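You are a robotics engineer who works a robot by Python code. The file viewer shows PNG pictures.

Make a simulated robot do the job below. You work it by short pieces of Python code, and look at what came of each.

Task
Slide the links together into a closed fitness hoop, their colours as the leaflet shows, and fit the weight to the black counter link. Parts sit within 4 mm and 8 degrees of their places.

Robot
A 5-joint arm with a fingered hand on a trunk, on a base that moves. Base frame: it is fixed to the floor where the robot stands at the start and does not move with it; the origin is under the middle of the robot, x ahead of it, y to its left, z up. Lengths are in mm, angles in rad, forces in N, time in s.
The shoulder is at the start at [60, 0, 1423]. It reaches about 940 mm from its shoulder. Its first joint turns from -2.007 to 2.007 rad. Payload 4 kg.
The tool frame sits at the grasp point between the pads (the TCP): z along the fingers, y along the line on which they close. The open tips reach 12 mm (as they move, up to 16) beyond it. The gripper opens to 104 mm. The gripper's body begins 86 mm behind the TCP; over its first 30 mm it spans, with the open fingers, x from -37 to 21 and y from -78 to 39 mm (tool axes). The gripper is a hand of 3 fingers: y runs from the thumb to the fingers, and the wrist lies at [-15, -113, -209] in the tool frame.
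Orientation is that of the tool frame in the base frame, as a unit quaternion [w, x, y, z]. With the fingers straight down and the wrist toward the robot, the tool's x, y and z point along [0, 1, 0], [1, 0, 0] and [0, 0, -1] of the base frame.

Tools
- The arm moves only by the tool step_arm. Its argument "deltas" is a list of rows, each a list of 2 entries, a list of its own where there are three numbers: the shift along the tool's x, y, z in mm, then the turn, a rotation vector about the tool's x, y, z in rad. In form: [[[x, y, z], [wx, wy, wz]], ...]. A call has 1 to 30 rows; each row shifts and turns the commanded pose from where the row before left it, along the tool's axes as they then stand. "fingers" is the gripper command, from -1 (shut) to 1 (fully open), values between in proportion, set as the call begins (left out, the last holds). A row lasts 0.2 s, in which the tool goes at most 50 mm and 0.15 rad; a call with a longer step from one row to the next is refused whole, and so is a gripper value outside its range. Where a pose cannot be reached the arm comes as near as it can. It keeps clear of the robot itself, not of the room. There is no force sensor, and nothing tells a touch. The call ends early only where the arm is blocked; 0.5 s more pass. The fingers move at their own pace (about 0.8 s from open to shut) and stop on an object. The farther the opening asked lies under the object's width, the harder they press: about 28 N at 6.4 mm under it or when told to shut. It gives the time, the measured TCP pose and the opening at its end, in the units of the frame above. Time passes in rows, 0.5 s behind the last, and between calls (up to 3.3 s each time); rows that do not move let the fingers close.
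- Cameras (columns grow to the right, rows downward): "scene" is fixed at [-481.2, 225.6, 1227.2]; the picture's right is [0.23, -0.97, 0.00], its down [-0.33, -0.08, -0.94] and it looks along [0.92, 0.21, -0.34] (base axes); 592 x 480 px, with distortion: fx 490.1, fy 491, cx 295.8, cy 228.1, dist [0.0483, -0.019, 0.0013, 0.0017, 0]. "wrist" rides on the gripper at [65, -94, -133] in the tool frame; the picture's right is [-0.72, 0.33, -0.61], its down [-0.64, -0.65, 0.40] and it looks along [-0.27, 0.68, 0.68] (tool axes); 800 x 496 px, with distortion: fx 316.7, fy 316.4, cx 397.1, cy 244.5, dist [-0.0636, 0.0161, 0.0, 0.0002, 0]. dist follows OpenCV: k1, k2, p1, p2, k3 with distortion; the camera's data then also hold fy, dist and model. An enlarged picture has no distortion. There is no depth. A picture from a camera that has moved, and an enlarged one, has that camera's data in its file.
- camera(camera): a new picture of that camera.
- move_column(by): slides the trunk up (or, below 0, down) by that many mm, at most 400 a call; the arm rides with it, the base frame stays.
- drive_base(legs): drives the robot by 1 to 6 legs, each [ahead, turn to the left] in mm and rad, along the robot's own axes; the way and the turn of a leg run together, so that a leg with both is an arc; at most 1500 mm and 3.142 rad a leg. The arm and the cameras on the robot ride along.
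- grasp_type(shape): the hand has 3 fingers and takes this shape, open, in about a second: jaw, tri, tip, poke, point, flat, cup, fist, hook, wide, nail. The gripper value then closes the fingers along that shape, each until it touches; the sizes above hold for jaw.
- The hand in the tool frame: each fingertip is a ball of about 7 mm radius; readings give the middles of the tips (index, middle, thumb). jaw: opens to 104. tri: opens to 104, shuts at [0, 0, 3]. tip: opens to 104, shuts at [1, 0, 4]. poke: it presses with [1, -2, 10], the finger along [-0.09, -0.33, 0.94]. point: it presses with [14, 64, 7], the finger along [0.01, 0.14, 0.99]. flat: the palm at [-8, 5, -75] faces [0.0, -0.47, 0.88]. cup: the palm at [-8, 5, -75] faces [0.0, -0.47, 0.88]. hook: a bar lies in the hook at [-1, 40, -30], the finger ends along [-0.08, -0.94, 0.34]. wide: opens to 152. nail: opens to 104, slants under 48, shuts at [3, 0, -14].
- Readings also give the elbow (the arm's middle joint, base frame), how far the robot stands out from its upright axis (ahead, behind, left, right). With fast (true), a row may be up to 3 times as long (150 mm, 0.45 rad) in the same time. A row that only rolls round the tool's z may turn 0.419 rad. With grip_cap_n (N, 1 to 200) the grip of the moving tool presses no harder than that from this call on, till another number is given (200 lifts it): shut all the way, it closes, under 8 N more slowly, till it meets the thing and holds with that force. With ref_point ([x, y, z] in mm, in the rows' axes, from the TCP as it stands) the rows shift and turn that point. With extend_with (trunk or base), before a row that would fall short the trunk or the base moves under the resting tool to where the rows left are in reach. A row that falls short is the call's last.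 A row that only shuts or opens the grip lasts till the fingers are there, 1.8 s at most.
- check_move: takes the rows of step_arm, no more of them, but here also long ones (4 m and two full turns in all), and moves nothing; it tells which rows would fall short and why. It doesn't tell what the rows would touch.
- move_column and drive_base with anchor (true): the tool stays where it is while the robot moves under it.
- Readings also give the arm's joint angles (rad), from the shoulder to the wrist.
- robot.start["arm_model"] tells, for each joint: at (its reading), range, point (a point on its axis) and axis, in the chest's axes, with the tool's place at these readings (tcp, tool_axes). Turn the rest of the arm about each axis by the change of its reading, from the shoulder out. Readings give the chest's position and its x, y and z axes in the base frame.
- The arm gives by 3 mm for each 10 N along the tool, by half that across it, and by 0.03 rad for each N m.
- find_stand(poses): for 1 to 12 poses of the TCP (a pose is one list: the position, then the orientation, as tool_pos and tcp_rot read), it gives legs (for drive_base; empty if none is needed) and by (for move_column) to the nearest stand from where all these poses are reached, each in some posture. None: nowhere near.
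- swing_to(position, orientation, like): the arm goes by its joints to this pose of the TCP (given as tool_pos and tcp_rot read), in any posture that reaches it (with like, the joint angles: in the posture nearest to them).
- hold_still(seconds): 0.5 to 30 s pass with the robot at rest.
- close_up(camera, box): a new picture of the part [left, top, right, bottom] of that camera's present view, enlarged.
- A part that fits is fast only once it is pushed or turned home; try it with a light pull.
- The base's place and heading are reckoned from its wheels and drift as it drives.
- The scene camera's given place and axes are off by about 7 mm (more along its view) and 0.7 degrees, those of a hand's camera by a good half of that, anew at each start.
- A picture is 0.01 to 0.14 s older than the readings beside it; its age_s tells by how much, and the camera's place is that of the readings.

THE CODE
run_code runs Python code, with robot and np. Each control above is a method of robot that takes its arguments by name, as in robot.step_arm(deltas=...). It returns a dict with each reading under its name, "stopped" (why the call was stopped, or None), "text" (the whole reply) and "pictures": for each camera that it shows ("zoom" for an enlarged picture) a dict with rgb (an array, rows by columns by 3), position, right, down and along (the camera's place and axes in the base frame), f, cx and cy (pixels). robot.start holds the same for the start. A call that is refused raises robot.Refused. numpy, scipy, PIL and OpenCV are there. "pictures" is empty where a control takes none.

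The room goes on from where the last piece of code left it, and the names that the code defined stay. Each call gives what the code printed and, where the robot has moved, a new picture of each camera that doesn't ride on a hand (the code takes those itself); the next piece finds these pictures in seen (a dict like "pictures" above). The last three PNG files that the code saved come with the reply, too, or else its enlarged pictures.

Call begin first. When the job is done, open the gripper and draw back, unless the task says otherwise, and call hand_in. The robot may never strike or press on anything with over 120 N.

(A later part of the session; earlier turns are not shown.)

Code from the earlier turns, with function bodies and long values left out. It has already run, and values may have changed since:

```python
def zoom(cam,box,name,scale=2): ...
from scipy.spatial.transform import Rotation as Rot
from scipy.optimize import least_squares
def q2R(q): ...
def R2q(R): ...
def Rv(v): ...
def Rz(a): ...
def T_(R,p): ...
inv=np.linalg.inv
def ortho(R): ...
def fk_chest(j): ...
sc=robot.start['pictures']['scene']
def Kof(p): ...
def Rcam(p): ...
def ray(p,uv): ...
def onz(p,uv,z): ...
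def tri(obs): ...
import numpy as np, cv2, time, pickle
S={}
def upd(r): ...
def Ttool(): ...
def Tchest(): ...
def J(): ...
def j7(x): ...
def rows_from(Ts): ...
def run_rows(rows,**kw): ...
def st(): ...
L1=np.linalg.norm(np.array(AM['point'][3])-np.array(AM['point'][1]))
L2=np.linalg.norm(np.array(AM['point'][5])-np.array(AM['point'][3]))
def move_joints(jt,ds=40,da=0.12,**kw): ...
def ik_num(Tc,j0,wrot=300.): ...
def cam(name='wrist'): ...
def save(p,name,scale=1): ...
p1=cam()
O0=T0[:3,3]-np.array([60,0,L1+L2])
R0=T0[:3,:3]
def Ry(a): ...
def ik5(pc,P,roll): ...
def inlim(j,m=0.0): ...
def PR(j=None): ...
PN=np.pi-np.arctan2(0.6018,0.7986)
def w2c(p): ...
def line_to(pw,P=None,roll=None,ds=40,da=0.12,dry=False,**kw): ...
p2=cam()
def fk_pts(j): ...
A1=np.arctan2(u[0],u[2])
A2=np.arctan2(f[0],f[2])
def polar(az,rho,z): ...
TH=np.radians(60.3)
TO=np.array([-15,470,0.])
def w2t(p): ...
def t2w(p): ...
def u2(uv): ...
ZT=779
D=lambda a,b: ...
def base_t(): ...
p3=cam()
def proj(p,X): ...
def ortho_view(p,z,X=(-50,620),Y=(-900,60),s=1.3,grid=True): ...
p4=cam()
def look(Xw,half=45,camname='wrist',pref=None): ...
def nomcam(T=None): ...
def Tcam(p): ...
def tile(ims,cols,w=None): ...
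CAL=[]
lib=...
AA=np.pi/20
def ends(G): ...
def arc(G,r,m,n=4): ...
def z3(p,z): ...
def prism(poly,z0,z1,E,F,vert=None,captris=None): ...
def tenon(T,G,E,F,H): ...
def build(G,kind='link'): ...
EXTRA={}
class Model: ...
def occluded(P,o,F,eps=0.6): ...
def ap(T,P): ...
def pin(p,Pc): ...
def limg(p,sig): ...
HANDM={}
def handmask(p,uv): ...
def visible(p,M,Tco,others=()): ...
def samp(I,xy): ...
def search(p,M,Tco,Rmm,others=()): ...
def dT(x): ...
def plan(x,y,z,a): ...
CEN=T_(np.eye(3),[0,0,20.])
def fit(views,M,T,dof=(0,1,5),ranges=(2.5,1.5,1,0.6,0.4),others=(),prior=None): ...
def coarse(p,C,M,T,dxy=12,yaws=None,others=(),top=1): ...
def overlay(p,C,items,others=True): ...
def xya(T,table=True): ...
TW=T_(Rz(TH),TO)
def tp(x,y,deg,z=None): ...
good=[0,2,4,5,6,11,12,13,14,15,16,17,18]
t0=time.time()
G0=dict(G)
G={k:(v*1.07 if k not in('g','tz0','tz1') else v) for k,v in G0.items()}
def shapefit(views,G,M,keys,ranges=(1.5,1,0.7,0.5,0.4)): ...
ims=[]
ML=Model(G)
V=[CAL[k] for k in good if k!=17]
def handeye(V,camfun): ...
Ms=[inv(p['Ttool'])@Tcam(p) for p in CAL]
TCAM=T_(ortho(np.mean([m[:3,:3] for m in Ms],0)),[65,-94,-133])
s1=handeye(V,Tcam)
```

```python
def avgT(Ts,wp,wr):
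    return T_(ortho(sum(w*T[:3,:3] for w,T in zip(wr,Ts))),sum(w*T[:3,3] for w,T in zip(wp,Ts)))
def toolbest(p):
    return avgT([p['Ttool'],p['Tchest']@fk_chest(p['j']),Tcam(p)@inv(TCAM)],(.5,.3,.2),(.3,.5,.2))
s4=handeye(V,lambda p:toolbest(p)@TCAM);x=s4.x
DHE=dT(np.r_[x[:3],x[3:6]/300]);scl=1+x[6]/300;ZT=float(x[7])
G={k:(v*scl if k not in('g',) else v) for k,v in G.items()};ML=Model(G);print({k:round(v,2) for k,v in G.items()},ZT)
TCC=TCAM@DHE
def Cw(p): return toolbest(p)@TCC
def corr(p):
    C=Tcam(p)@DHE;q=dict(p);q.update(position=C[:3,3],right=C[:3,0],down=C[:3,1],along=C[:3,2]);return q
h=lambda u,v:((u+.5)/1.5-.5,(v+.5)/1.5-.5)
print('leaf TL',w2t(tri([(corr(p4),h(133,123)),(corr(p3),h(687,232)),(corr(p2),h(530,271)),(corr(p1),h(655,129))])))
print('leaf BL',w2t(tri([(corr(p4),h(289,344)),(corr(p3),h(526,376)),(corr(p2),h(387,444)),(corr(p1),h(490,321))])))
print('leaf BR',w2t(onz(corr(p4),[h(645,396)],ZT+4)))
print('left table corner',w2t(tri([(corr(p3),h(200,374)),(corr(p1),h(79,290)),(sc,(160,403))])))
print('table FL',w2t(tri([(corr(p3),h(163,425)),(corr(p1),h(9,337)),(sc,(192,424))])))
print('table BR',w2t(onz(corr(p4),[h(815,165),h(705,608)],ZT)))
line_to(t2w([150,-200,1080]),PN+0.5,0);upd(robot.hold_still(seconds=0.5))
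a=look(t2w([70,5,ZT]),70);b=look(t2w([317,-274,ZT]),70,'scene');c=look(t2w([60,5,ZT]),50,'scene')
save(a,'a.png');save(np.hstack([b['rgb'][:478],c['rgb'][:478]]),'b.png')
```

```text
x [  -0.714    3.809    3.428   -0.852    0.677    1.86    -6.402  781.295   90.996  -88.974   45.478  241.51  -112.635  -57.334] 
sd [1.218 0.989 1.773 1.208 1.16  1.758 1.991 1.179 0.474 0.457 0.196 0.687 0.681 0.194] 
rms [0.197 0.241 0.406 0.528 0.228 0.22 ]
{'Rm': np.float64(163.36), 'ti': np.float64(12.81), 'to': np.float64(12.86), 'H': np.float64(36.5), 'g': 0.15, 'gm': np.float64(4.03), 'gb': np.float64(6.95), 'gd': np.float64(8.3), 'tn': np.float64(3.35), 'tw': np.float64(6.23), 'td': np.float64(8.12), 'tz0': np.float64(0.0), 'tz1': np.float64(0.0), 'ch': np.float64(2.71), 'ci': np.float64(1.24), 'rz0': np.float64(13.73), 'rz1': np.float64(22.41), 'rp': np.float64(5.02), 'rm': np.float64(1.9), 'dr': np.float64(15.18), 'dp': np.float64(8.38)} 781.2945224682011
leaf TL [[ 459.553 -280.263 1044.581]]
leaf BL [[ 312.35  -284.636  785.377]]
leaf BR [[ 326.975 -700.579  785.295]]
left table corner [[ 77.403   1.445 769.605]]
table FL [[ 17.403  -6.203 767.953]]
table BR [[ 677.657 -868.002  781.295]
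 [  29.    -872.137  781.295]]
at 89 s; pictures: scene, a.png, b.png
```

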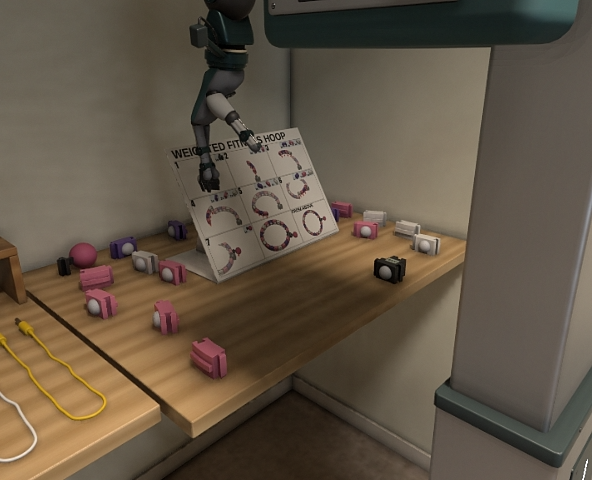

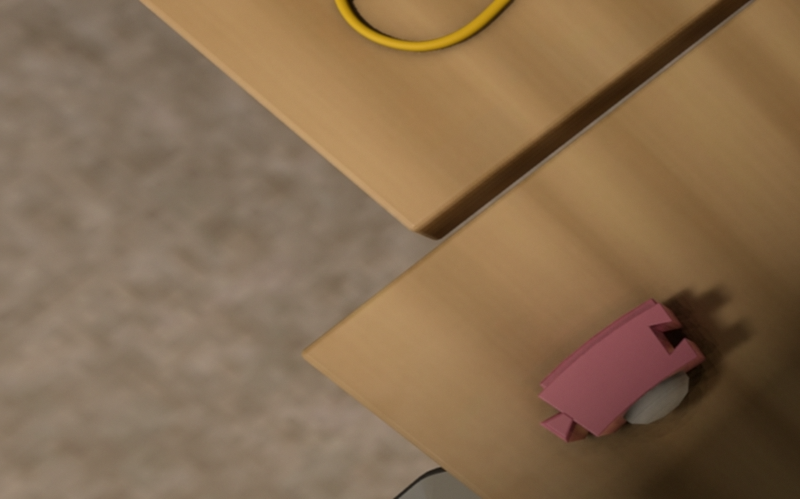

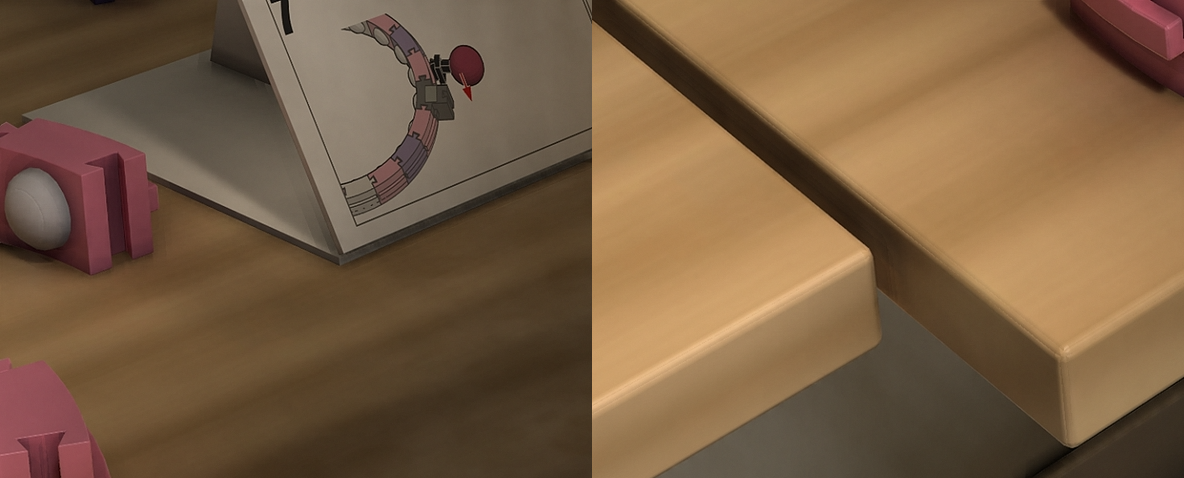

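```python
lib=r'''
poly=np.array([(600,340),(610,322),(640,305),(660,287),(725,262),(745,240),(780,233),(850,250),(895,260),(1000,278),(1100,293),(1150,338),(1200,325),(1200,744),(1035,744),(1025,700),(920,625),(850,540),(822,478),(690,555),(640,578),(600,600),(580,627),(545,622),(510,652),(482,642),(478,610),(510,578),(520,550),(545,540),(597,508),(620,475),(630,430),(660,390),(680,372),(655,378),(635,380),(625,360)])/1.5
m=np.zeros((496,800),np.uint8);cv2.fillPoly(m,[poly.round().astype(np.int32)],255);HANDM['open']=cv2.dilate(m,np.ones((5,5),np.uint8))
def w2t(p): return ap(inv(TW),np.atleast_2d(np.array(p,float)))
def t2w(p):
    p=np.array(p,float);return ap(TW,np.atleast_2d(p))[0] if p.ndim==1 else ap(TW,p)
def base_t():
    T=inv(TW)@Tchest();return np.array([T[0,3],T[1,3],np.degrees(np.arctan2(T[1,0],T[0,0]))])
def hand_spheres(w):
    h=w/2+7
    S_=[(-8,-50,-105,30),(-8,8,-98,30),(-8,-25,-105,32),(-12,-72,-152,50),(-15,-113,-209,44),(65,-94,-133,30),(50,-112,-170,25),(-14,-95,-185,44)]
    for x in (6,-11):
        S_+=[(x,h,3,8),(x,h+3,-10,10.5),(x,h*0.8+16,-28,11),(x,h*0.5+26,-48,12),(x,h*0.2+26,-68,14)]
    S_+=[(0,-h-1,2,8),(0,-h-2,-12,11),(0,-h*0.8-12,-30,12),(0,-h*0.5-22,-52,15),(0,-h*0.2-28,-74,20)]
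    return np.array(S_,float)
def arm_pts(j):
    s=j[1]+A1;e=j[1]+j[3]+A2;az=-j[0];u=np.array([np.cos(az),np.sin(az),0]);z=np.array([0,0,1.])
    Sh=np.array([60,0,0.]);El=Sh+L1*(np.sin(s)*u+np.cos(s)*z);Wr=El+L2*(np.sin(e)*u+np.cos(e)*z)
    R=Rz(az)@Ry(j[1]+j[3]+j[5])@Rz(j[6])
    return Sh,El,Wr,T_(R@R0,Wr+R@O0)
def spheres(j,Tc,w):
    Sh,El,Wr,T=arm_pts(j);hs=hand_spheres(w)
    P=np.vstack([ap(T,hs[:,:3])]+[Wr+(El-Wr)*t for t in np.linspace(.12,1,8)]+[El+(Sh-El)*t for t in (.2,.4,.6)])
    return ap(Tc,P),np.r_[hs[:,3],[46]*6,56,60,[58]*3]
LEAF=np.array([[312,-283,783.],[327,-701,783],[460,-279,1046]])
def d_box(P,lo,hi):
    q=np.maximum(np.array(lo)-P,P-np.array(hi));return np.linalg.norm(np.maximum(q,0),axis=1)+np.minimum(q.max(1),0)
def leafT():
    a=LEAF[1]-LEAF[0];la=np.linalg.norm(a);a/=la;b=LEAF[2]-LEAF[0];b-=a*(a@b);lb=np.linalg.norm(b);b/=lb
    return T_(np.array([a,b,np.cross(a,b)]).T,LEAF[0]),la,lb
def d_env(P):
    T,la,lb=leafT();Q=ap(inv(T),P)
    return dict(table=d_box(P,[15,-880,ZT-30],[700,1500,ZT]),back=683-P[:,0],right=P[:,1]+878,leaf=d_box(Q,[0,0,-4],[la,lb,4]),
        strut=d_box(P,[420,-560,ZT],[530,-420,960]),shelf=d_box(P,[500,15,ZT],[700,900,960]),mic=d_box(P,[520,50,ZT],[700,900,1350]),cab=d_box(P,[-1800,-900,0],[-810,-500,1250]))
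PARTS={}
def clearance(j,Tc=None,w=104,skip=(),parts=True,held=None):
    """Tc: chest pose in the table frame"""
    Tc=inv(TW)@Tchest() if Tc is None else Tc
    P,r=spheres(j,Tc,w)
    if held is not None:
        Th=Tc@arm_pts(j)[3]@held;P=np.vstack([P,ap(Th,np.array([[0,y,18.] for y in (-14,0,20)]))]);r=np.r_[r,19,19,19]
    D={k:float((v-r).min()) for k,v in d_env(P).items() if k not in skip}
    if parts:
        for k,T in PARTS.items():
            if k in skip: continue
            Q=ap(inv(T),P)
            if k=='WT': d=min((np.linalg.norm(Q-[58,0,28],axis=1)-29-r).min(),(d_box(Q,[-10,-14,0],[35,14,38])-r).min())
            else: d=(d_box(Q,[-21,-28,0],[42 if k=='K' else 18,34,37])-r).min()
            D[k]=float(d)
    k=min(D,key=D.get);return D[k],k
def sight_free(o,X):
    T,la,lb=leafT();a,b=ap(inv(T),np.array([o,X]))
    if a[2]*b[2]>0: return True
    c=a+(b-a)*a[2]/(a[2]-b[2]);return not(-2<c[0]<la+2 and -2<c[1]<lb+2)
HD=cv2.distanceTransform(np.pad(255-HANDM['open'][1:-1,1:-1],1),cv2.DIST_L2,3)
def path_js(j0,j1,n=12):
    p0=arm_pts(j0)[3][:3,3];p1=arm_pts(j1)[3][:3,3];P0,r0=PR(j0);P1,r1=PR(j1)
    return [ik5(p0+(p1-p0)*s,P0+(P1-P0)*s,r0+(r1-r0)*s) for s in np.linspace(0,1,n+1)]
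def jok(j): return inlim(j,0.02) and abs(j[0])<1.72
def path_clear(j0,j1,Tc=None,n=12,**kw):
    js=path_js(j0,j1,n)
    if not all(jok(j) for j in js[1:]): return -999,'limit'
    return min(clearance(j,Tc,**kw) for j in js[1:])
def plan_view(X,N=1500,dist=300,seed=0,zmin=900,margin=25):
    rng=np.random.default_rng(seed);Tc=inv(TW)@Tchest();Tci=inv(Tc);j0=J();X=np.array([X[0],X[1],ZT+20.]);best=[]
    for k in range(N):
        pt=np.array([X[0]+rng.uniform(-250,120),X[1]+rng.uniform(-200,250),rng.uniform(zmin,1200)]);P=PN+rng.uniform(0,1.2);ro=rng.uniform(-2.9,2.9) if k%2 else np.clip(j0[6]+rng.normal()*.4,-2.9,2.9)
        j=ik5(ap(Tci,pt[None])[0],P,ro)
        if not jok(j): continue
        C=Tc@arm_pts(j)[3]@TCC;c=ap(inv(C),X[None])[0];d=np.linalg.norm(c)
        if c[2]<0.75*d: continue
        u,v=316.7*c[0]/c[2]+397,316.4*c[1]/c[2]+244
        if not(0<u<799 and 0<v<495) or HD[int(v),int(u)]<316*50/c[2]: continue
        if not all(sight_free(C[:3,3],X+np.array(o)) for o in ((35,0,-20),(-35,0,-20),(0,35,-20),(0,-35,-20))): continue
        el=np.degrees(np.arcsin((C[2,3]-X[2])/d))
        best.append((abs(d-dist)/150+abs(el-68)/15+np.abs(j-j0).sum()*0.35,j,pt,P,ro,d,el))
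    best.sort(key=lambda z:z[0])
    for b in best:
        if clearance(b[1])[0]>margin: return b[1:]
def go_j(jt,margin=12,**kw):
    """straight line if clear, otherwise by way of higher points"""
    j0=J();Tc=Tchest();kw.setdefault('w',S['grip_width'])
    m0=min(margin,clearance(j0,**kw)[0]-2,clearance(jt,**kw)[0]-2)
    pa=arm_pts(j0)[3][:3,3];pb=arm_pts(jt)[3][:3,3];A_,B_=PR(j0),PR(jt)
    cands=[[jt]]
    for z in (870,900,950,1000,1060,1120,1180):
        zc=z-Tc[2,3];a=ik5(np.r_[pa[:2],max(zc,pa[2])],*A_);b=ik5(np.r_[pb[:2],max(zc,pb[2])],*B_)
        if jok(a) and jok(b): cands.append([a,b,jt])
    for z in (900,1000,1120,1180):
        for rho in (250,380):
            zc=z-Tc[2,3];a=ik5(np.r_[pa[:2],max(zc,pa[2])],*A_);b=ik5(np.r_[pb[:2],max(zc,pb[2])],*B_)
            az=-(j0[0]+jt[0])/2;m=ik5([60+rho*np.cos(az),rho*np.sin(az),zc],max((A_[0]+B_[0])/2,PN+0.3),(A_[1]+B_[1])/2)
            if jok(m):
                cands.append([m,jt])
                if jok(a) and jok(b): cands.append([a,m,b,jt])
                if jok(a): cands.append([a,m,jt])
                if jok(b): cands.append([m,b,jt])
    for c in cands:
        js=[j0]+c
        if all(path_clear(a,b,**kw)[0]>m0 for a,b in zip(js[:-1],js[1:])):
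            rows=[]
            for a,b in zip(js[:-1],js[1:]): rows+=seg_rows(a,b)
            return run_rows(rows)
    raise RuntimeError('no clear path')
def seg_rows(a,b,ds=45,da=0.13):
    if np.abs(a-b).max()<1e-4: return []
    n=1
    while True:
        rows=rows_from([arm_pts(j)[3] for j in path_js(a,b,n)])
        if max(np.linalg.norm(r[0]) for r in rows)<=ds and max(np.linalg.norm(r[1]) for r in rows)<=da: return rows
        n+=1
def settle(): upd(robot.hold_still(seconds=0.5))
def Ct(p): return inv(TW)@Cw(p)
def tpl(x,y,deg,z=None): return plan(x,y,ZT if z is None else z,np.radians(deg))
def xy(T): return np.array([T[0,3],T[1,3],T[2,3],np.degrees(np.arctan2(T[1,0],T[0,0]))])
'''
open('lib5.py','w').write(lib); exec(lib)
guess=dict(P1=(91,-89),P2=(241,-113),P3=(378,-55),P4=(490,-100),P5=(400,-228),W1=(488,-218),V1=(608,-220),V2=(625,-378),P6=(612,-480),V3=(632,-595),V4=(615,-698),P7=(618,-790),P8=(505,-790),V5=(415,-755),P9=(420,-822),W2=(295,-818),P10=(260,-725),W3=(180,-800),W4=(85,-745),K=(65,-550))
for k,g in guess.items():
    v=plan_view(g)
    print(k,None if v is None else (v[1].round(),round(v[2]-PN,2),round(v[3],2),round(v[4]),round(v[5]),clearance(v[0])))
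```

```text
<string>:8: RuntimeWarning: invalid value encountered in arcsin
<string>:9: RuntimeWarning: invalid value encountered in sqrt
P1 (array([  34., -225.,  930.]), np.float64(0.52), np.float64(-0.08), 308, 69, (109.0464165049325, 'table'))
P2 (array([ 184., -249.,  930.]), np.float64(0.52), np.float64(-0.08), 306, 70, (107.51874713393539, 'leaf'))
P3 (array([ 321., -191.,  930.]), np.float64(0.52), np.float64(-0.08), 309, 68, (73.71937494617833, 'leaf'))
P4 (array([ 411., -161.,  925.]), np.float64(0.21), np.float64(0.44), 308, 66, (55.165815213375666, 'leaf'))
P5 (array([ 418., -214.,  945.]), np.float64(0.1), np.float64(-0.41), 290, 68, (47.42641073482394, 'leaf'))
W1 (array([ 506., -204.,  945.]), np.float64(0.1), np.float64(-0.41), 290, 68, (42.46580434302325, 'leaf'))
V1 (array([ 570., -269.,  998.]), np.float64(0.08), np.float64(-0.43), 349, 66, (37.57526854005755, 'back'))
V2 (array([ 577., -380., 1097.]), np.float64(0.02), np.float64(-0.23), 447, 69, (31.176936779000926, 'back'))
P6 (array([ 564., -482., 1097.]), np.float64(0.02), np.float64(-0.23), 445, 70, (43.49706105696032, 'back'))
V3 (array([ 475., -612., 1109.]), np.float64(0.03), 0.09, 491, 64, (63.9893039076365, 'leaf'))
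V4 (array([ 458., -715., 1109.]), np.float64(0.03), 0.09, 487, 65, (75.20143259813841, 'leaf'))
P7 (array([ 489., -652., 1099.]), np.float64(0.11), 1.01, 517, 63, (25.81968345070628, 'leaf'))
P8 (array([ 369., -777.,  979.]), np.float64(0.04), np.float64(0.26), 367, 60, (26.66135670137362, 'right'))
V5 (array([ 313., -765., 1033.]), np.float64(0.01), np.float64(0.22), 396, 69, (40.043288332474845, 'right'))
P9 (array([ 305., -768., 1072.]), np.float64(0.11), np.float64(0.32), 455, 67, (32.419816967039765, 'right'))
W2 (array([ 211., -760.,  916.]), np.float64(0.3), np.float64(0.54), 300, 67, (36.465425798540764, 'right'))
P10 (array([ 176., -667.,  916.]), np.float64(0.3), np.float64(0.54), 301, 67, (102.69294429537786, 'table'))
W3 (array([  96., -742.,  916.]), np.float64(0.3), np.float64(0.54), 297, 68, (55.483209350431025, 'right'))
W4 (array([  14., -671.,  928.]), np.float64(0.29), np.float64(0.41), 311, 67, (116.65657375157224, 'table'))
K (array([  50., -407.,  932.]), np.float64(0.74), 1.32, 304, 69, (103.43773295664857, 'table'))
at 89 s; pictures: none, as the robot has not moved
```

```python
def locate(p,T,M=None,dxy=12,yaws=None,others=(),dof=(0,1,5),top=4):
    M=M or ML;C=Ct(p) if p['cam']=='wrist' else CS;best=None
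    for s_,T1 in coarse(p,C,M,T,dxy=dxy,yaws=yaws,others=others,top=top):
        T2,q=fit([(p,C)],M,T1,dof=dof,others=others,ranges=(2,1.2,.8,.5))
        if best is None or q['q']>best[1]['q']: best=(T2,q)
    return best
SURV={};ims=[]
order=['P1','P2','P3','P5','P4','W1','V1','V2','P6','V3','V4','P7','P8','V5','P9','W2','P10','W3','W4']
for k in order:
    g=guess[k];v=plan_view(g,margin=45,N=3000)
    if v is None: print(k,'no view');continue
    go_j(v[0],margin=35);settle()
    p=look(t2w([g[0],g[1],ZT+20]),52);p['hand']='open'
    T,q=locate(p,tpl(g[0],g[1],0),dxy=20);SURV[k]=(p,T,q);PARTS[k]=T
    print(k,xy(T),q,S['stopped'])
    im=overlay(p,Ct(p),[(ML,T)]);cv2.putText(im,k,(10,50),0,1.6,(255,255,255),3);ims.append(im)
save(tile(ims,4,400),'a.png')
```

```text
P1 [ 90.842 -89.479 781.295  86.981] {'q': 0.77, 'rms': 0.112, 'n': 276} None
P2 [ 242.298 -113.456  781.295 -109.381] {'q': 0.79, 'rms': 0.105, 'n': 330} None
P3 [373.461 -59.293 781.295 -81.546] {'q': 0.88, 'rms': 0.105, 'n': 302} None
P5 [ 394.737 -224.601  781.295  -81.65 ] {'q': 0.8, 'rms': 0.112, 'n': 327} None
P4 [ 487.004 -101.094  781.295  163.45 ] {'q': 0.75, 'rms': 0.103, 'n': 311} None
W1 [ 484.709 -213.919  781.295  -78.927] {'q': 0.86, 'rms': 0.116, 'n': 313} None
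V1 [ 601.639 -226.714  781.295    0.174] {'q': 0.79, 'rms': 0.121, 'n': 257} None
V2 [ 613.126 -382.012  781.295  -98.634] {'q': 0.56, 'rms': 0.128, 'n': 240} None
P6 [ 596.006 -480.693  781.295 -111.274] {'q': 0.68, 'rms': 0.139, 'n': 263} None
V3 [ 621.682 -591.506  781.295   21.972] {'q': 0.76, 'rms': 0.139, 'n': 309} None
V4 [ 599.574 -691.573  781.295 -108.126] {'q': 0.55, 'rms': 0.136, 'n': 225} None
P7 [ 603.315 -778.405  781.295  128.252] {'q': 0.65, 'rms': 0.111, 'n': 243} None
P8 [ 507.624 -772.716  781.295   26.068] {'q': 0.66, 'rms': 0.111, 'n': 257} None
V5 [ 405.028 -752.222  781.295  -83.704] {'q': 0.71, 'rms': 0.114, 'n': 295} None
P9 [ 409.516 -814.172  781.295  100.232] {'q': 0.82, 'rms': 0.106, 'n': 309} None
W2 [ 291.56  -808.895  781.295  118.927] {'q': 0.72, 'rms': 0.093, 'n': 341} None
P10 [ 250.555 -719.475  781.295  -67.306] {'q': 0.79, 'rms': 0.104, 'n': 294} None
W3 [ 175.024 -790.438  781.295   92.004] {'q': 0.8, 'rms': 0.094, 'n': 320} None
W4 [  84.171 -734.1    781.295  -86.331] {'q': 0.65, 'rms': 0.121, 'n': 256} None
at 122 s; pictures: scene, a.png
```

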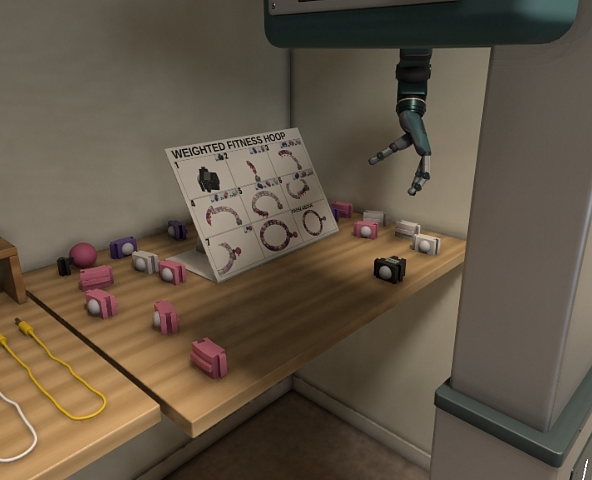

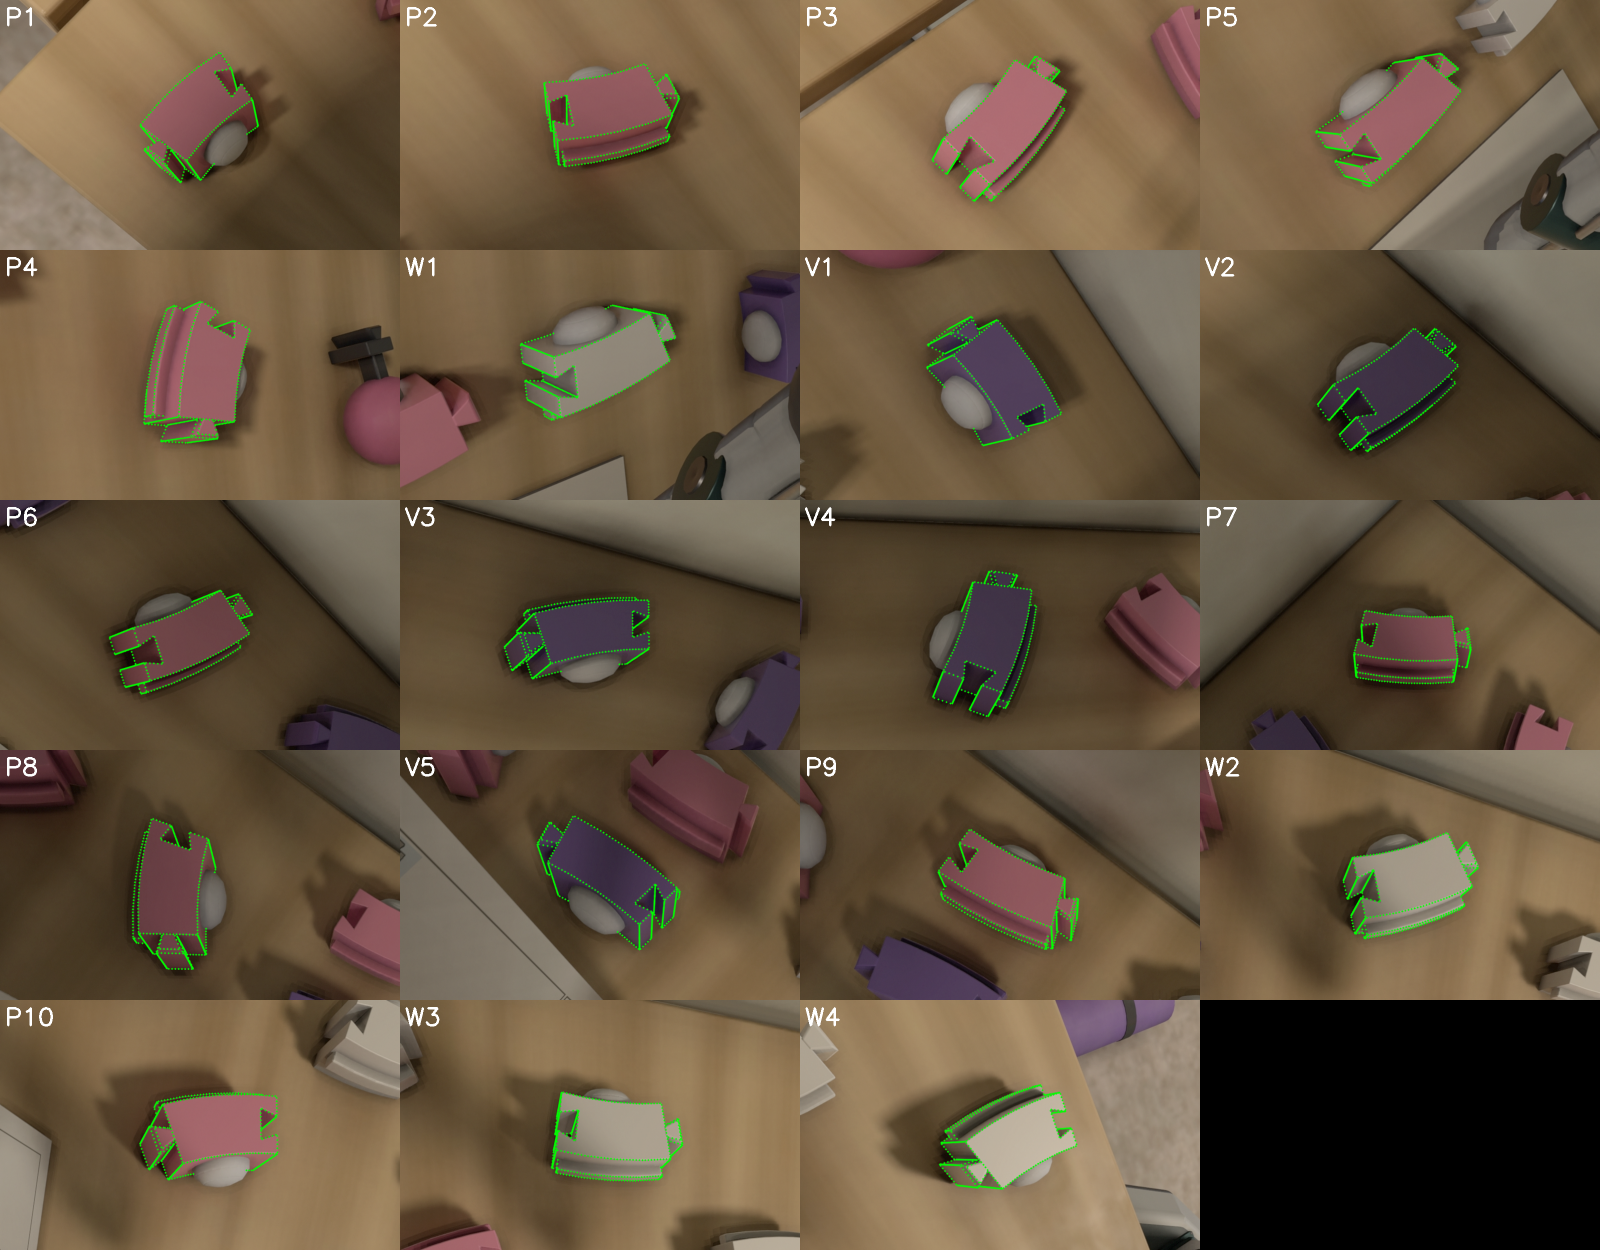

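```python
KV=[];WV=[]
for pt,P,ro in [([60,-620,930],PN+0.5,0.0),([50,-420,930],PN+0.74,1.3),([90,-520,930],PN+0.8,-1.6)]:
    j=ik5(w2c(t2w(pt)),P,ro);go_j(j,margin=35);settle()
    try:
        p=look(t2w([65,-560,ZT+20]),48);p['hand']='open';KV.append(p)
    except RuntimeError as e: print(e)
for sd in (0,1):
    v=plan_view((605,-100),margin=50,N=3000,seed=sd,dist=280+80*sd);go_j(v[0],margin=35);settle()
    p=look(t2w([605,-100,ZT+20]),55);p['hand']='open';WV.append(p)
go_j(ik5(w2c(t2w([60,-420,1150])),PN+0.5,0),margin=35)
save(tile(KV+WV,2),'a.png')
CS=inv(TW)@Tcam(sc);SV={}
for k in ['P1','P2','P3','P4','P5','W1','V1','P10','W2','W3']:
    p=look(t2w(PARTS[k][:3,3]+[0,0,20]),45,'scene');T,q=locate(p,PARTS[k],dxy=32,yaws=np.radians([-2,0,2]),dof=(0,1,2,5));SV[k]=(p,T,q);print(k,xy(T)-xy(PARTS[k]),q)
```

```text
P1 [-9.523  0.274 -4.038 -0.848] {'q': 0.84, 'rms': 0.107, 'n': 358}
P2 [-12.99    0.331  -3.55   -0.843] {'q': 0.8, 'rms': 0.096, 'n': 266}
P3 [-12.897  -2.873  -4.31   -0.906] {'q': 0.77, 'rms': 0.103, 'n': 287}
P4 [-14.408  -3.508  -5.015   0.324] {'q': 0.7, 'rms': 0.132, 'n': 240}
P5 [-13.348  -3.19   -5.08   -0.9  ] {'q': 0.79, 'rms': 0.099, 'n': 295}
W1 [-17.743  -2.612  -3.983  -1.212] {'q': 0.75, 'rms': 0.111, 'n': 288}
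V1 [-22.254  -1.498  -3.536   0.379] {'q': 0.64, 'rms': 0.107, 'n': 199}
P10 [-14.617  -0.297  -5.879  -0.328] {'q': 0.7, 'rms': 0.116, 'n': 236}
W2 [-23.638  12.481  -1.735  -0.051] {'q': 0.61, 'rms': 0.142, 'n': 215}
W3 [-19.581   9.525  -2.698  -0.836] {'q': 0.61, 'rms': 0.122, 'n': 264}
at 149 s; pictures: scene, a.png
```

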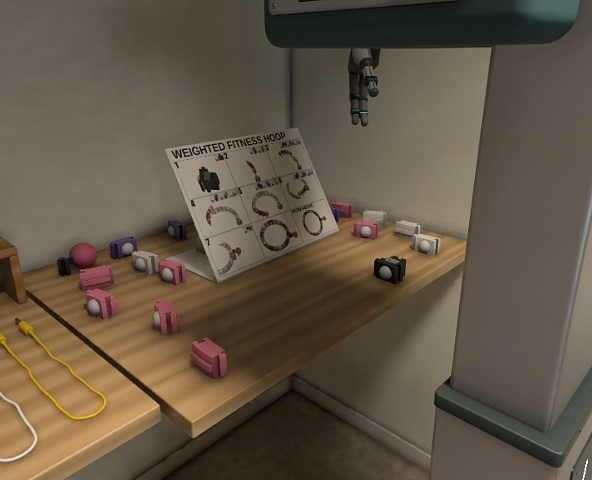

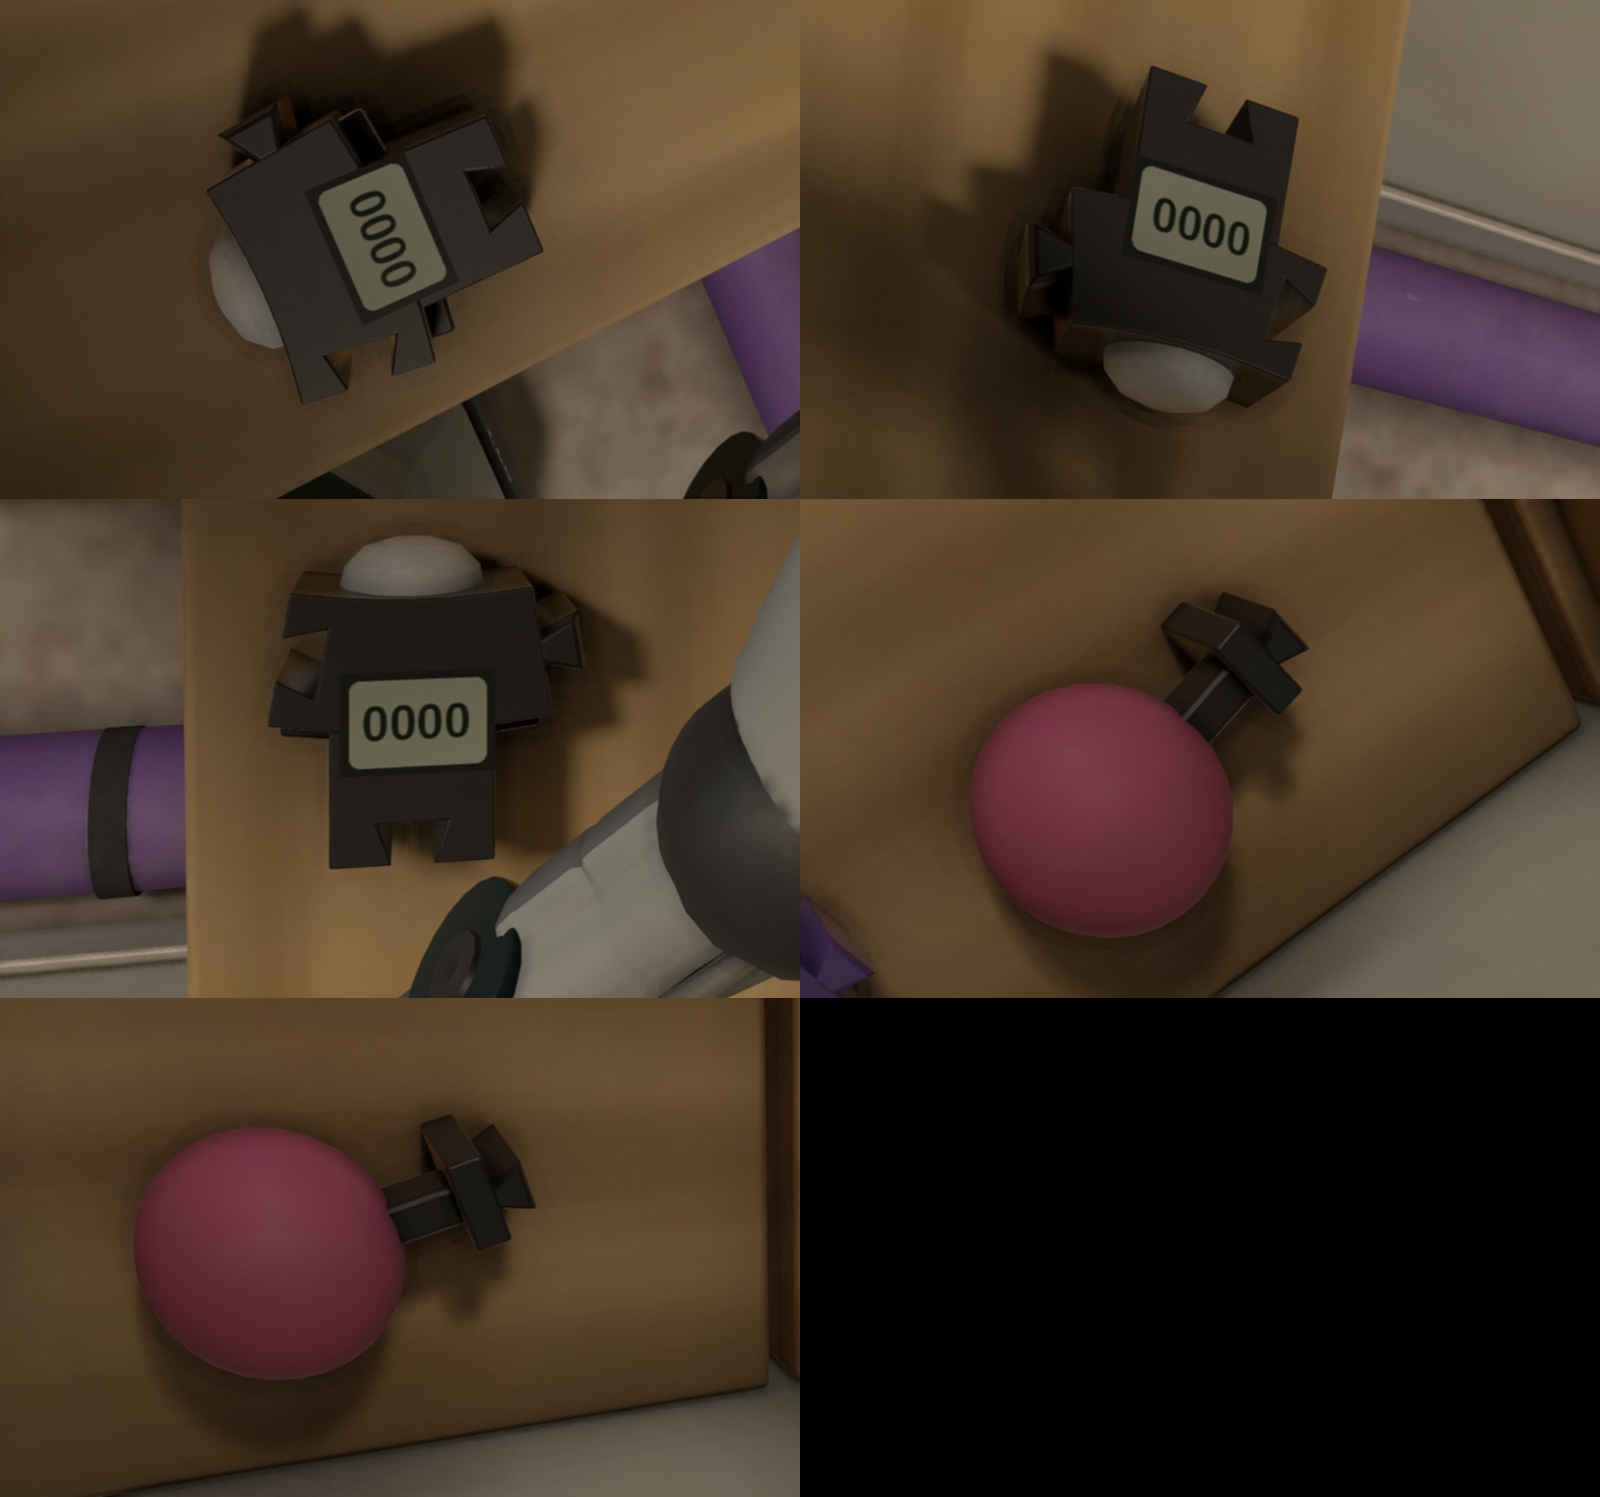

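```python
CS0=CS.copy()
def res(x):
    C=CS0@dT(np.r_[x[:3],x[3:]/1000]);out=[]
    for k,(p,T,q) in SV.items():
        a=ap(inv(CS0)@T,np.array([[0,0,25.]]))[0];b=ap(inv(C)@PARTS[k],np.array([[0,0,25.]]))[0]
        out+=[(a[0]/a[2]-b[0]/b[2])*900,(a[1]/a[2]-b[1]/b[2])*900,(a[2]-b[2])*0.1]
    return np.r_[out,x[:3]*0.03]
s=least_squares(res,np.zeros(6),loss='soft_l1');print(s.x,s.fun[:-3].reshape(-1,3).T)
CS=CS0@dT(np.r_[s.x[:3],s.x[3:]/1000])
lib=r'''
G.update(kx=39.,kw=15.5,wx=7.5,ww=11.,nw=5.,nz0=20.,nz1=31.)
def x_black(G,E,F):
    kx,kw=G['kx'],G['kw'];x0=G['to']-0.8
    poly=[np.array(v) for v in [(x0,-kw),(kx,-kw),(kx,-G['gm']),(kx-G['gd'],-G['gb']),(kx-G['gd'],G['gb']),(kx,G['gm']),(kx,kw),(x0,kw)]]
    E2=[];prism(poly,0,G['H'],E2,F,vert=[1,2,3,4,5,6],captris=[(0,1,3),(1,2,3),(0,3,4),(0,4,7),(4,6,7),(4,5,6)])
    E[:]=[e for e in E if not(max(abs(e[0][1]),abs(e[1][1]))<15 and min(e[0][0],e[1][0])>11)]
    E+=[e for e in E2 if max(e[0][0],e[1][0])>x0+1]
def x_weight(G,E,F):
    """origin on the plate's mating face, x toward the ball"""
    T=lambda r,t:np.array([-t,r]);tenon(T,G,E,F,G['H'])
    prism([np.array(v) for v in [(G['g'],-G['ww']),(G['wx'],-G['ww']),(G['wx'],G['ww']),(G['g'],G['ww'])]],0,G['H'],E,F)
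    E2=[];prism([np.array(v) for v in [(G['wx'],-G['nw']),(22,-G['nw']),(22,G['nw']),(G['wx'],G['nw'])]],G['nz0'],G['nz1'],E2,F,vert=[])
    E+=[e for e in E2 if abs(e[0][0]-e[1][0])>1]
EXTRA['black']=x_black;EXTRA['weight']=x_weight
'''
open('lib6.py','w').write(lib); exec(lib)
MK=Model(G,'black');MW=Model(G,'weight');ims=[]
for p in KV:
    T,q=locate(p,tpl(66,-555,-90),MK,dxy=15,yaws=np.radians(np.arange(-12,13,3)));p['T']=TW@T;print(xy(T),q)
# shape of the socket block
for p in KV: p['T']=Tcam(p)@inv(Cw(p))@p['T']
shapefit(KV,G,MK,['kx','kw'])
for p in KV:
    T,q=fit([(p,Ct(p))],MK,tpl(*xy(Ct(p)@inv(Tcam(p))@p['T'])[[0,1,3]]));print(xy(T),q);ims.append(overlay(p,Ct(p),[(MK,T)]))
PARTS['K']=T
# the ball
def ball(p):
    a=p['rgb'].astype(float);m=((a[...,0]>1.55*a[...,1])&(a[...,2]>0.9*a[...,1])&(a[...,0]>45)).astype(np.uint8)
    m=cv2.morphologyEx(m,cv2.MORPH_OPEN,np.ones((5,5),np.uint8))
    c=max(cv2.findContours(m,cv2.RETR_EXTERNAL,cv2.CHAIN_APPROX_NONE)[0],key=len)[:,0].astype(float)
    d=np.c_[(c[:,0]-p['cx'])/p['f'],(c[:,1]-p['cy'])/p['f'],np.ones(len(c))];return d/np.linalg.norm(d,axis=1)[:,None]
Ds=[(Ct(p),ball(p)) for p in WV]
def res(x): return np.concatenate([np.linalg.norm(np.cross(d@C[:3,:3].T,x[:3]-C[:3,3]),axis=1)-x[3] for C,d in Ds]+[[30*(x[2]-ZT-x[3])]])
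s=least_squares(res,[605,-120,ZT+27,27],loss='soft_l1',f_scale=0.2);print('ball',s.x);BALL=s.x
for p in WV:
    T,q=locate(p,tpl(600,-70,-80),MW,dxy=14,yaws=np.radians(np.arange(-24,25,3)));print(xy(T),q,ap(inv(T),BALL[None,:3]));ims.append(overlay(p,Ct(p),[(MW,T)]))
ps=look(t2w([603,-95,ZT+20]),50,'scene');ims.append(cv2.resize(overlay(ps,CS,[(MW,T)])[55:425],(800,499)))
save(tile(ims,2),'a.png')
```

```text
[  1.693  -5.251   0.787   2.926 -10.919  -0.84 ] [[-0.42  -0.521  0.353  0.22   0.743  1.168  0.683 -0.486 -0.786 -0.798]
 [ 0.043  0.359 -0.177  0.12  -0.391 -0.224  0.21  -0.236  0.153  0.097]
 [-0.507 -0.864 -0.761 -0.86  -0.648 -1.092 -1.565 -0.444 -2.019 -1.434]]
[  66.62  -544.883  781.295  -91.108] {'q': 0.65, 'rms': 0.124, 'n': 227}
[  66.383 -544.109  781.295  -91.036] {'q': 0.59, 'rms': 0.125, 'n': 274}
[  66.707 -544.578  781.295  -90.602] {'q': 0.63, 'rms': 0.13, 'n': 181}
{'Rm': np.float64(163.36), 'ti': np.float64(12.81), 'to': np.float64(12.86), 'H': np.float64(36.5), 'g': 0.15, 'gm': np.float64(4.03), 'gb': np.float64(6.95), 'gd': np.float64(8.3), 'tn': np.float64(3.35), 'tw': np.float64(6.23), 'td': np.float64(8.12), 'tz0': np.float64(0.0), 'tz1': np.float64(0.0), 'ch': np.float64(2.71), 'ci': np.float64(1.24), 'rz0': np.float64(13.73), 'rz1': np.float64(22.41), 'rp': np.float64(5.02), 'rm': np.float64(1.9), 'dr': np.float64(15.18), 'dp': np.float64(8.38), 'kx': 38.28, 'kw': 15.83, 'wx': 7.5, 'ww': 11.0, 'nw': 5.0, 'nz0': 20.0, 'nz1': 31.0} inl 0.7042988279603573
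[  66.659 -544.931  781.295  -90.898] {'q': 0.73, 'rms': 0.103, 'n': 249}
[  66.365 -544.503  781.295  -90.773] {'q': 0.7, 'rms': 0.11, 'n': 336}
[  66.684 -544.759  781.295  -91.039] {'q': 0.74, 'rms': 0.134, 'n': 210}
ball [ 606.127 -129.732  803.987   28.744]
[593.227 -80.321 781.295 -75.507] {'q': 0.5, 'rms': 0.126, 'n': 115} [[51.067  0.124 22.692]]
[593.193 -79.425 781.295 -75.849] {'q': 0.55, 'rms': 0.122, 'n': 116} [[51.943  0.242 22.692]]
at 149 s; pictures: a.png
```

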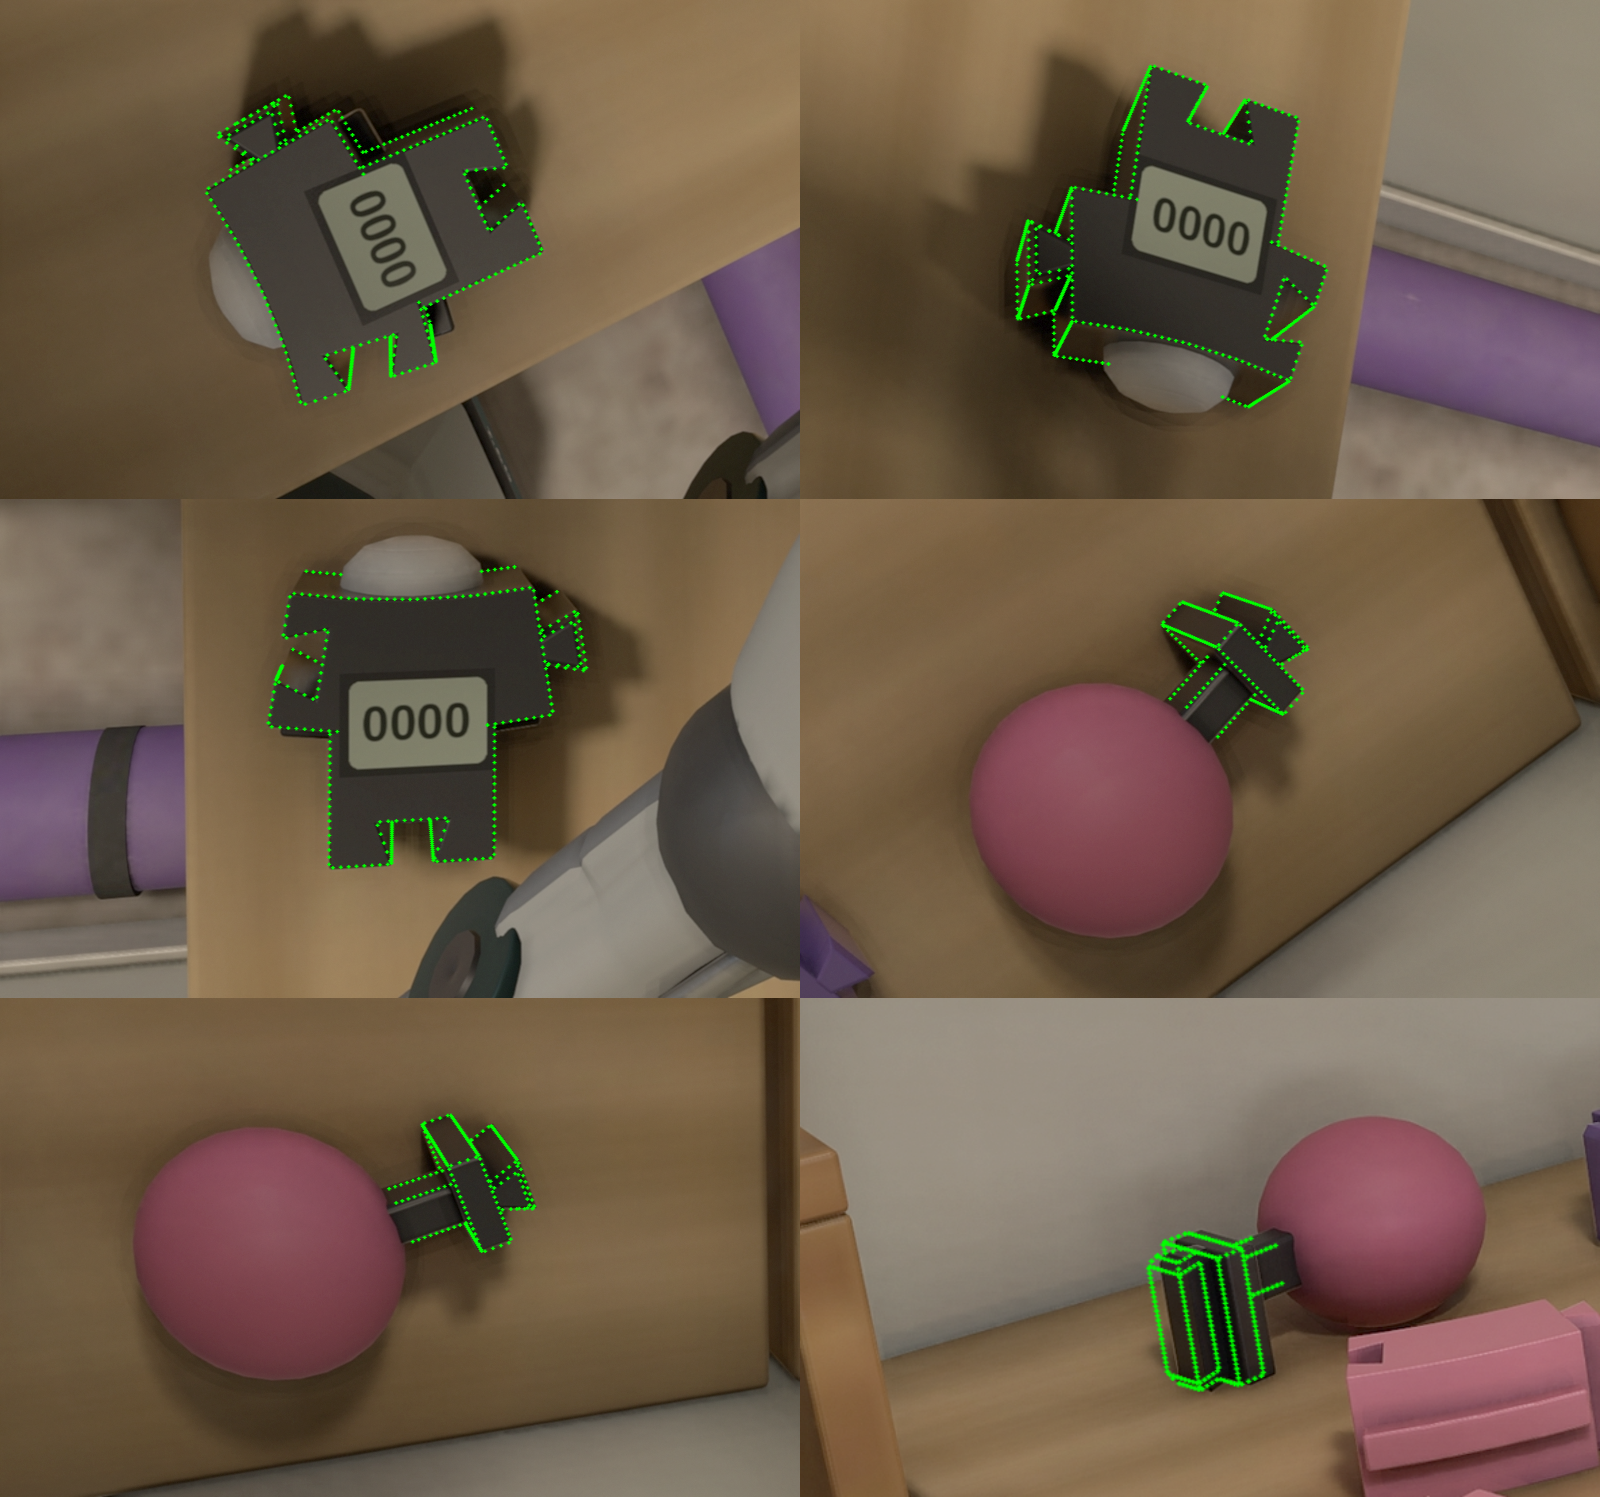

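```python
PARTS['WT']=T
def withC(p,C):
    q=dict(p);q.update(position=C[:3,3],right=C[:3,0],down=C[:3,1],along=C[:3,2]);return q
aa=withC(a,Ct(a));cc=withC(c,CS)
print('left table corner',tri([(aa,(417,229)),(cc,(276,252))]),'own corner',tri([(aa,(305,355)),(cc,(474,350))]))
go_j(ik5(w2c(t2w([60,-200,950])),PN+0.9,0),margin=30);settle();q1=cam();q1=withC(q1,inv(Tchest())@Tcam(q1)@DHE)
s0=cam('scene');im=s0['rgb'].copy();pS=withC(s0,CS)
P_,r_=spheres(J(),inv(TW)@Tchest(),104)
im=cv2.resize(im,None,fx=2,fy=2,interpolation=cv2.INTER_CUBIC)
for u,X,r in zip(proj(pS,P_),P_,r_): cv2.circle(im,(int(u[0]*2),int(u[1]*2)),int(2*490*r/((X-CS[:3,3])@CS[:3,2])),(0,255,0),1)
save(im,'a.png')
go_j(ik5(w2c(t2w([-20,-480,950])),PN+0.9,0),margin=30);settle();q2=cam();q2=withC(q2,inv(Tchest())@Tcam(q2)@DHE)
save(np.hstack([q1['rgb'],q2['rgb']]),'b.png')
```

```text
left table corner [ 77.459   6.009 778.017] own corner [ 17.224  -5.762 778.584]
at 155 s; pictures: scene, a.png, b.png
```

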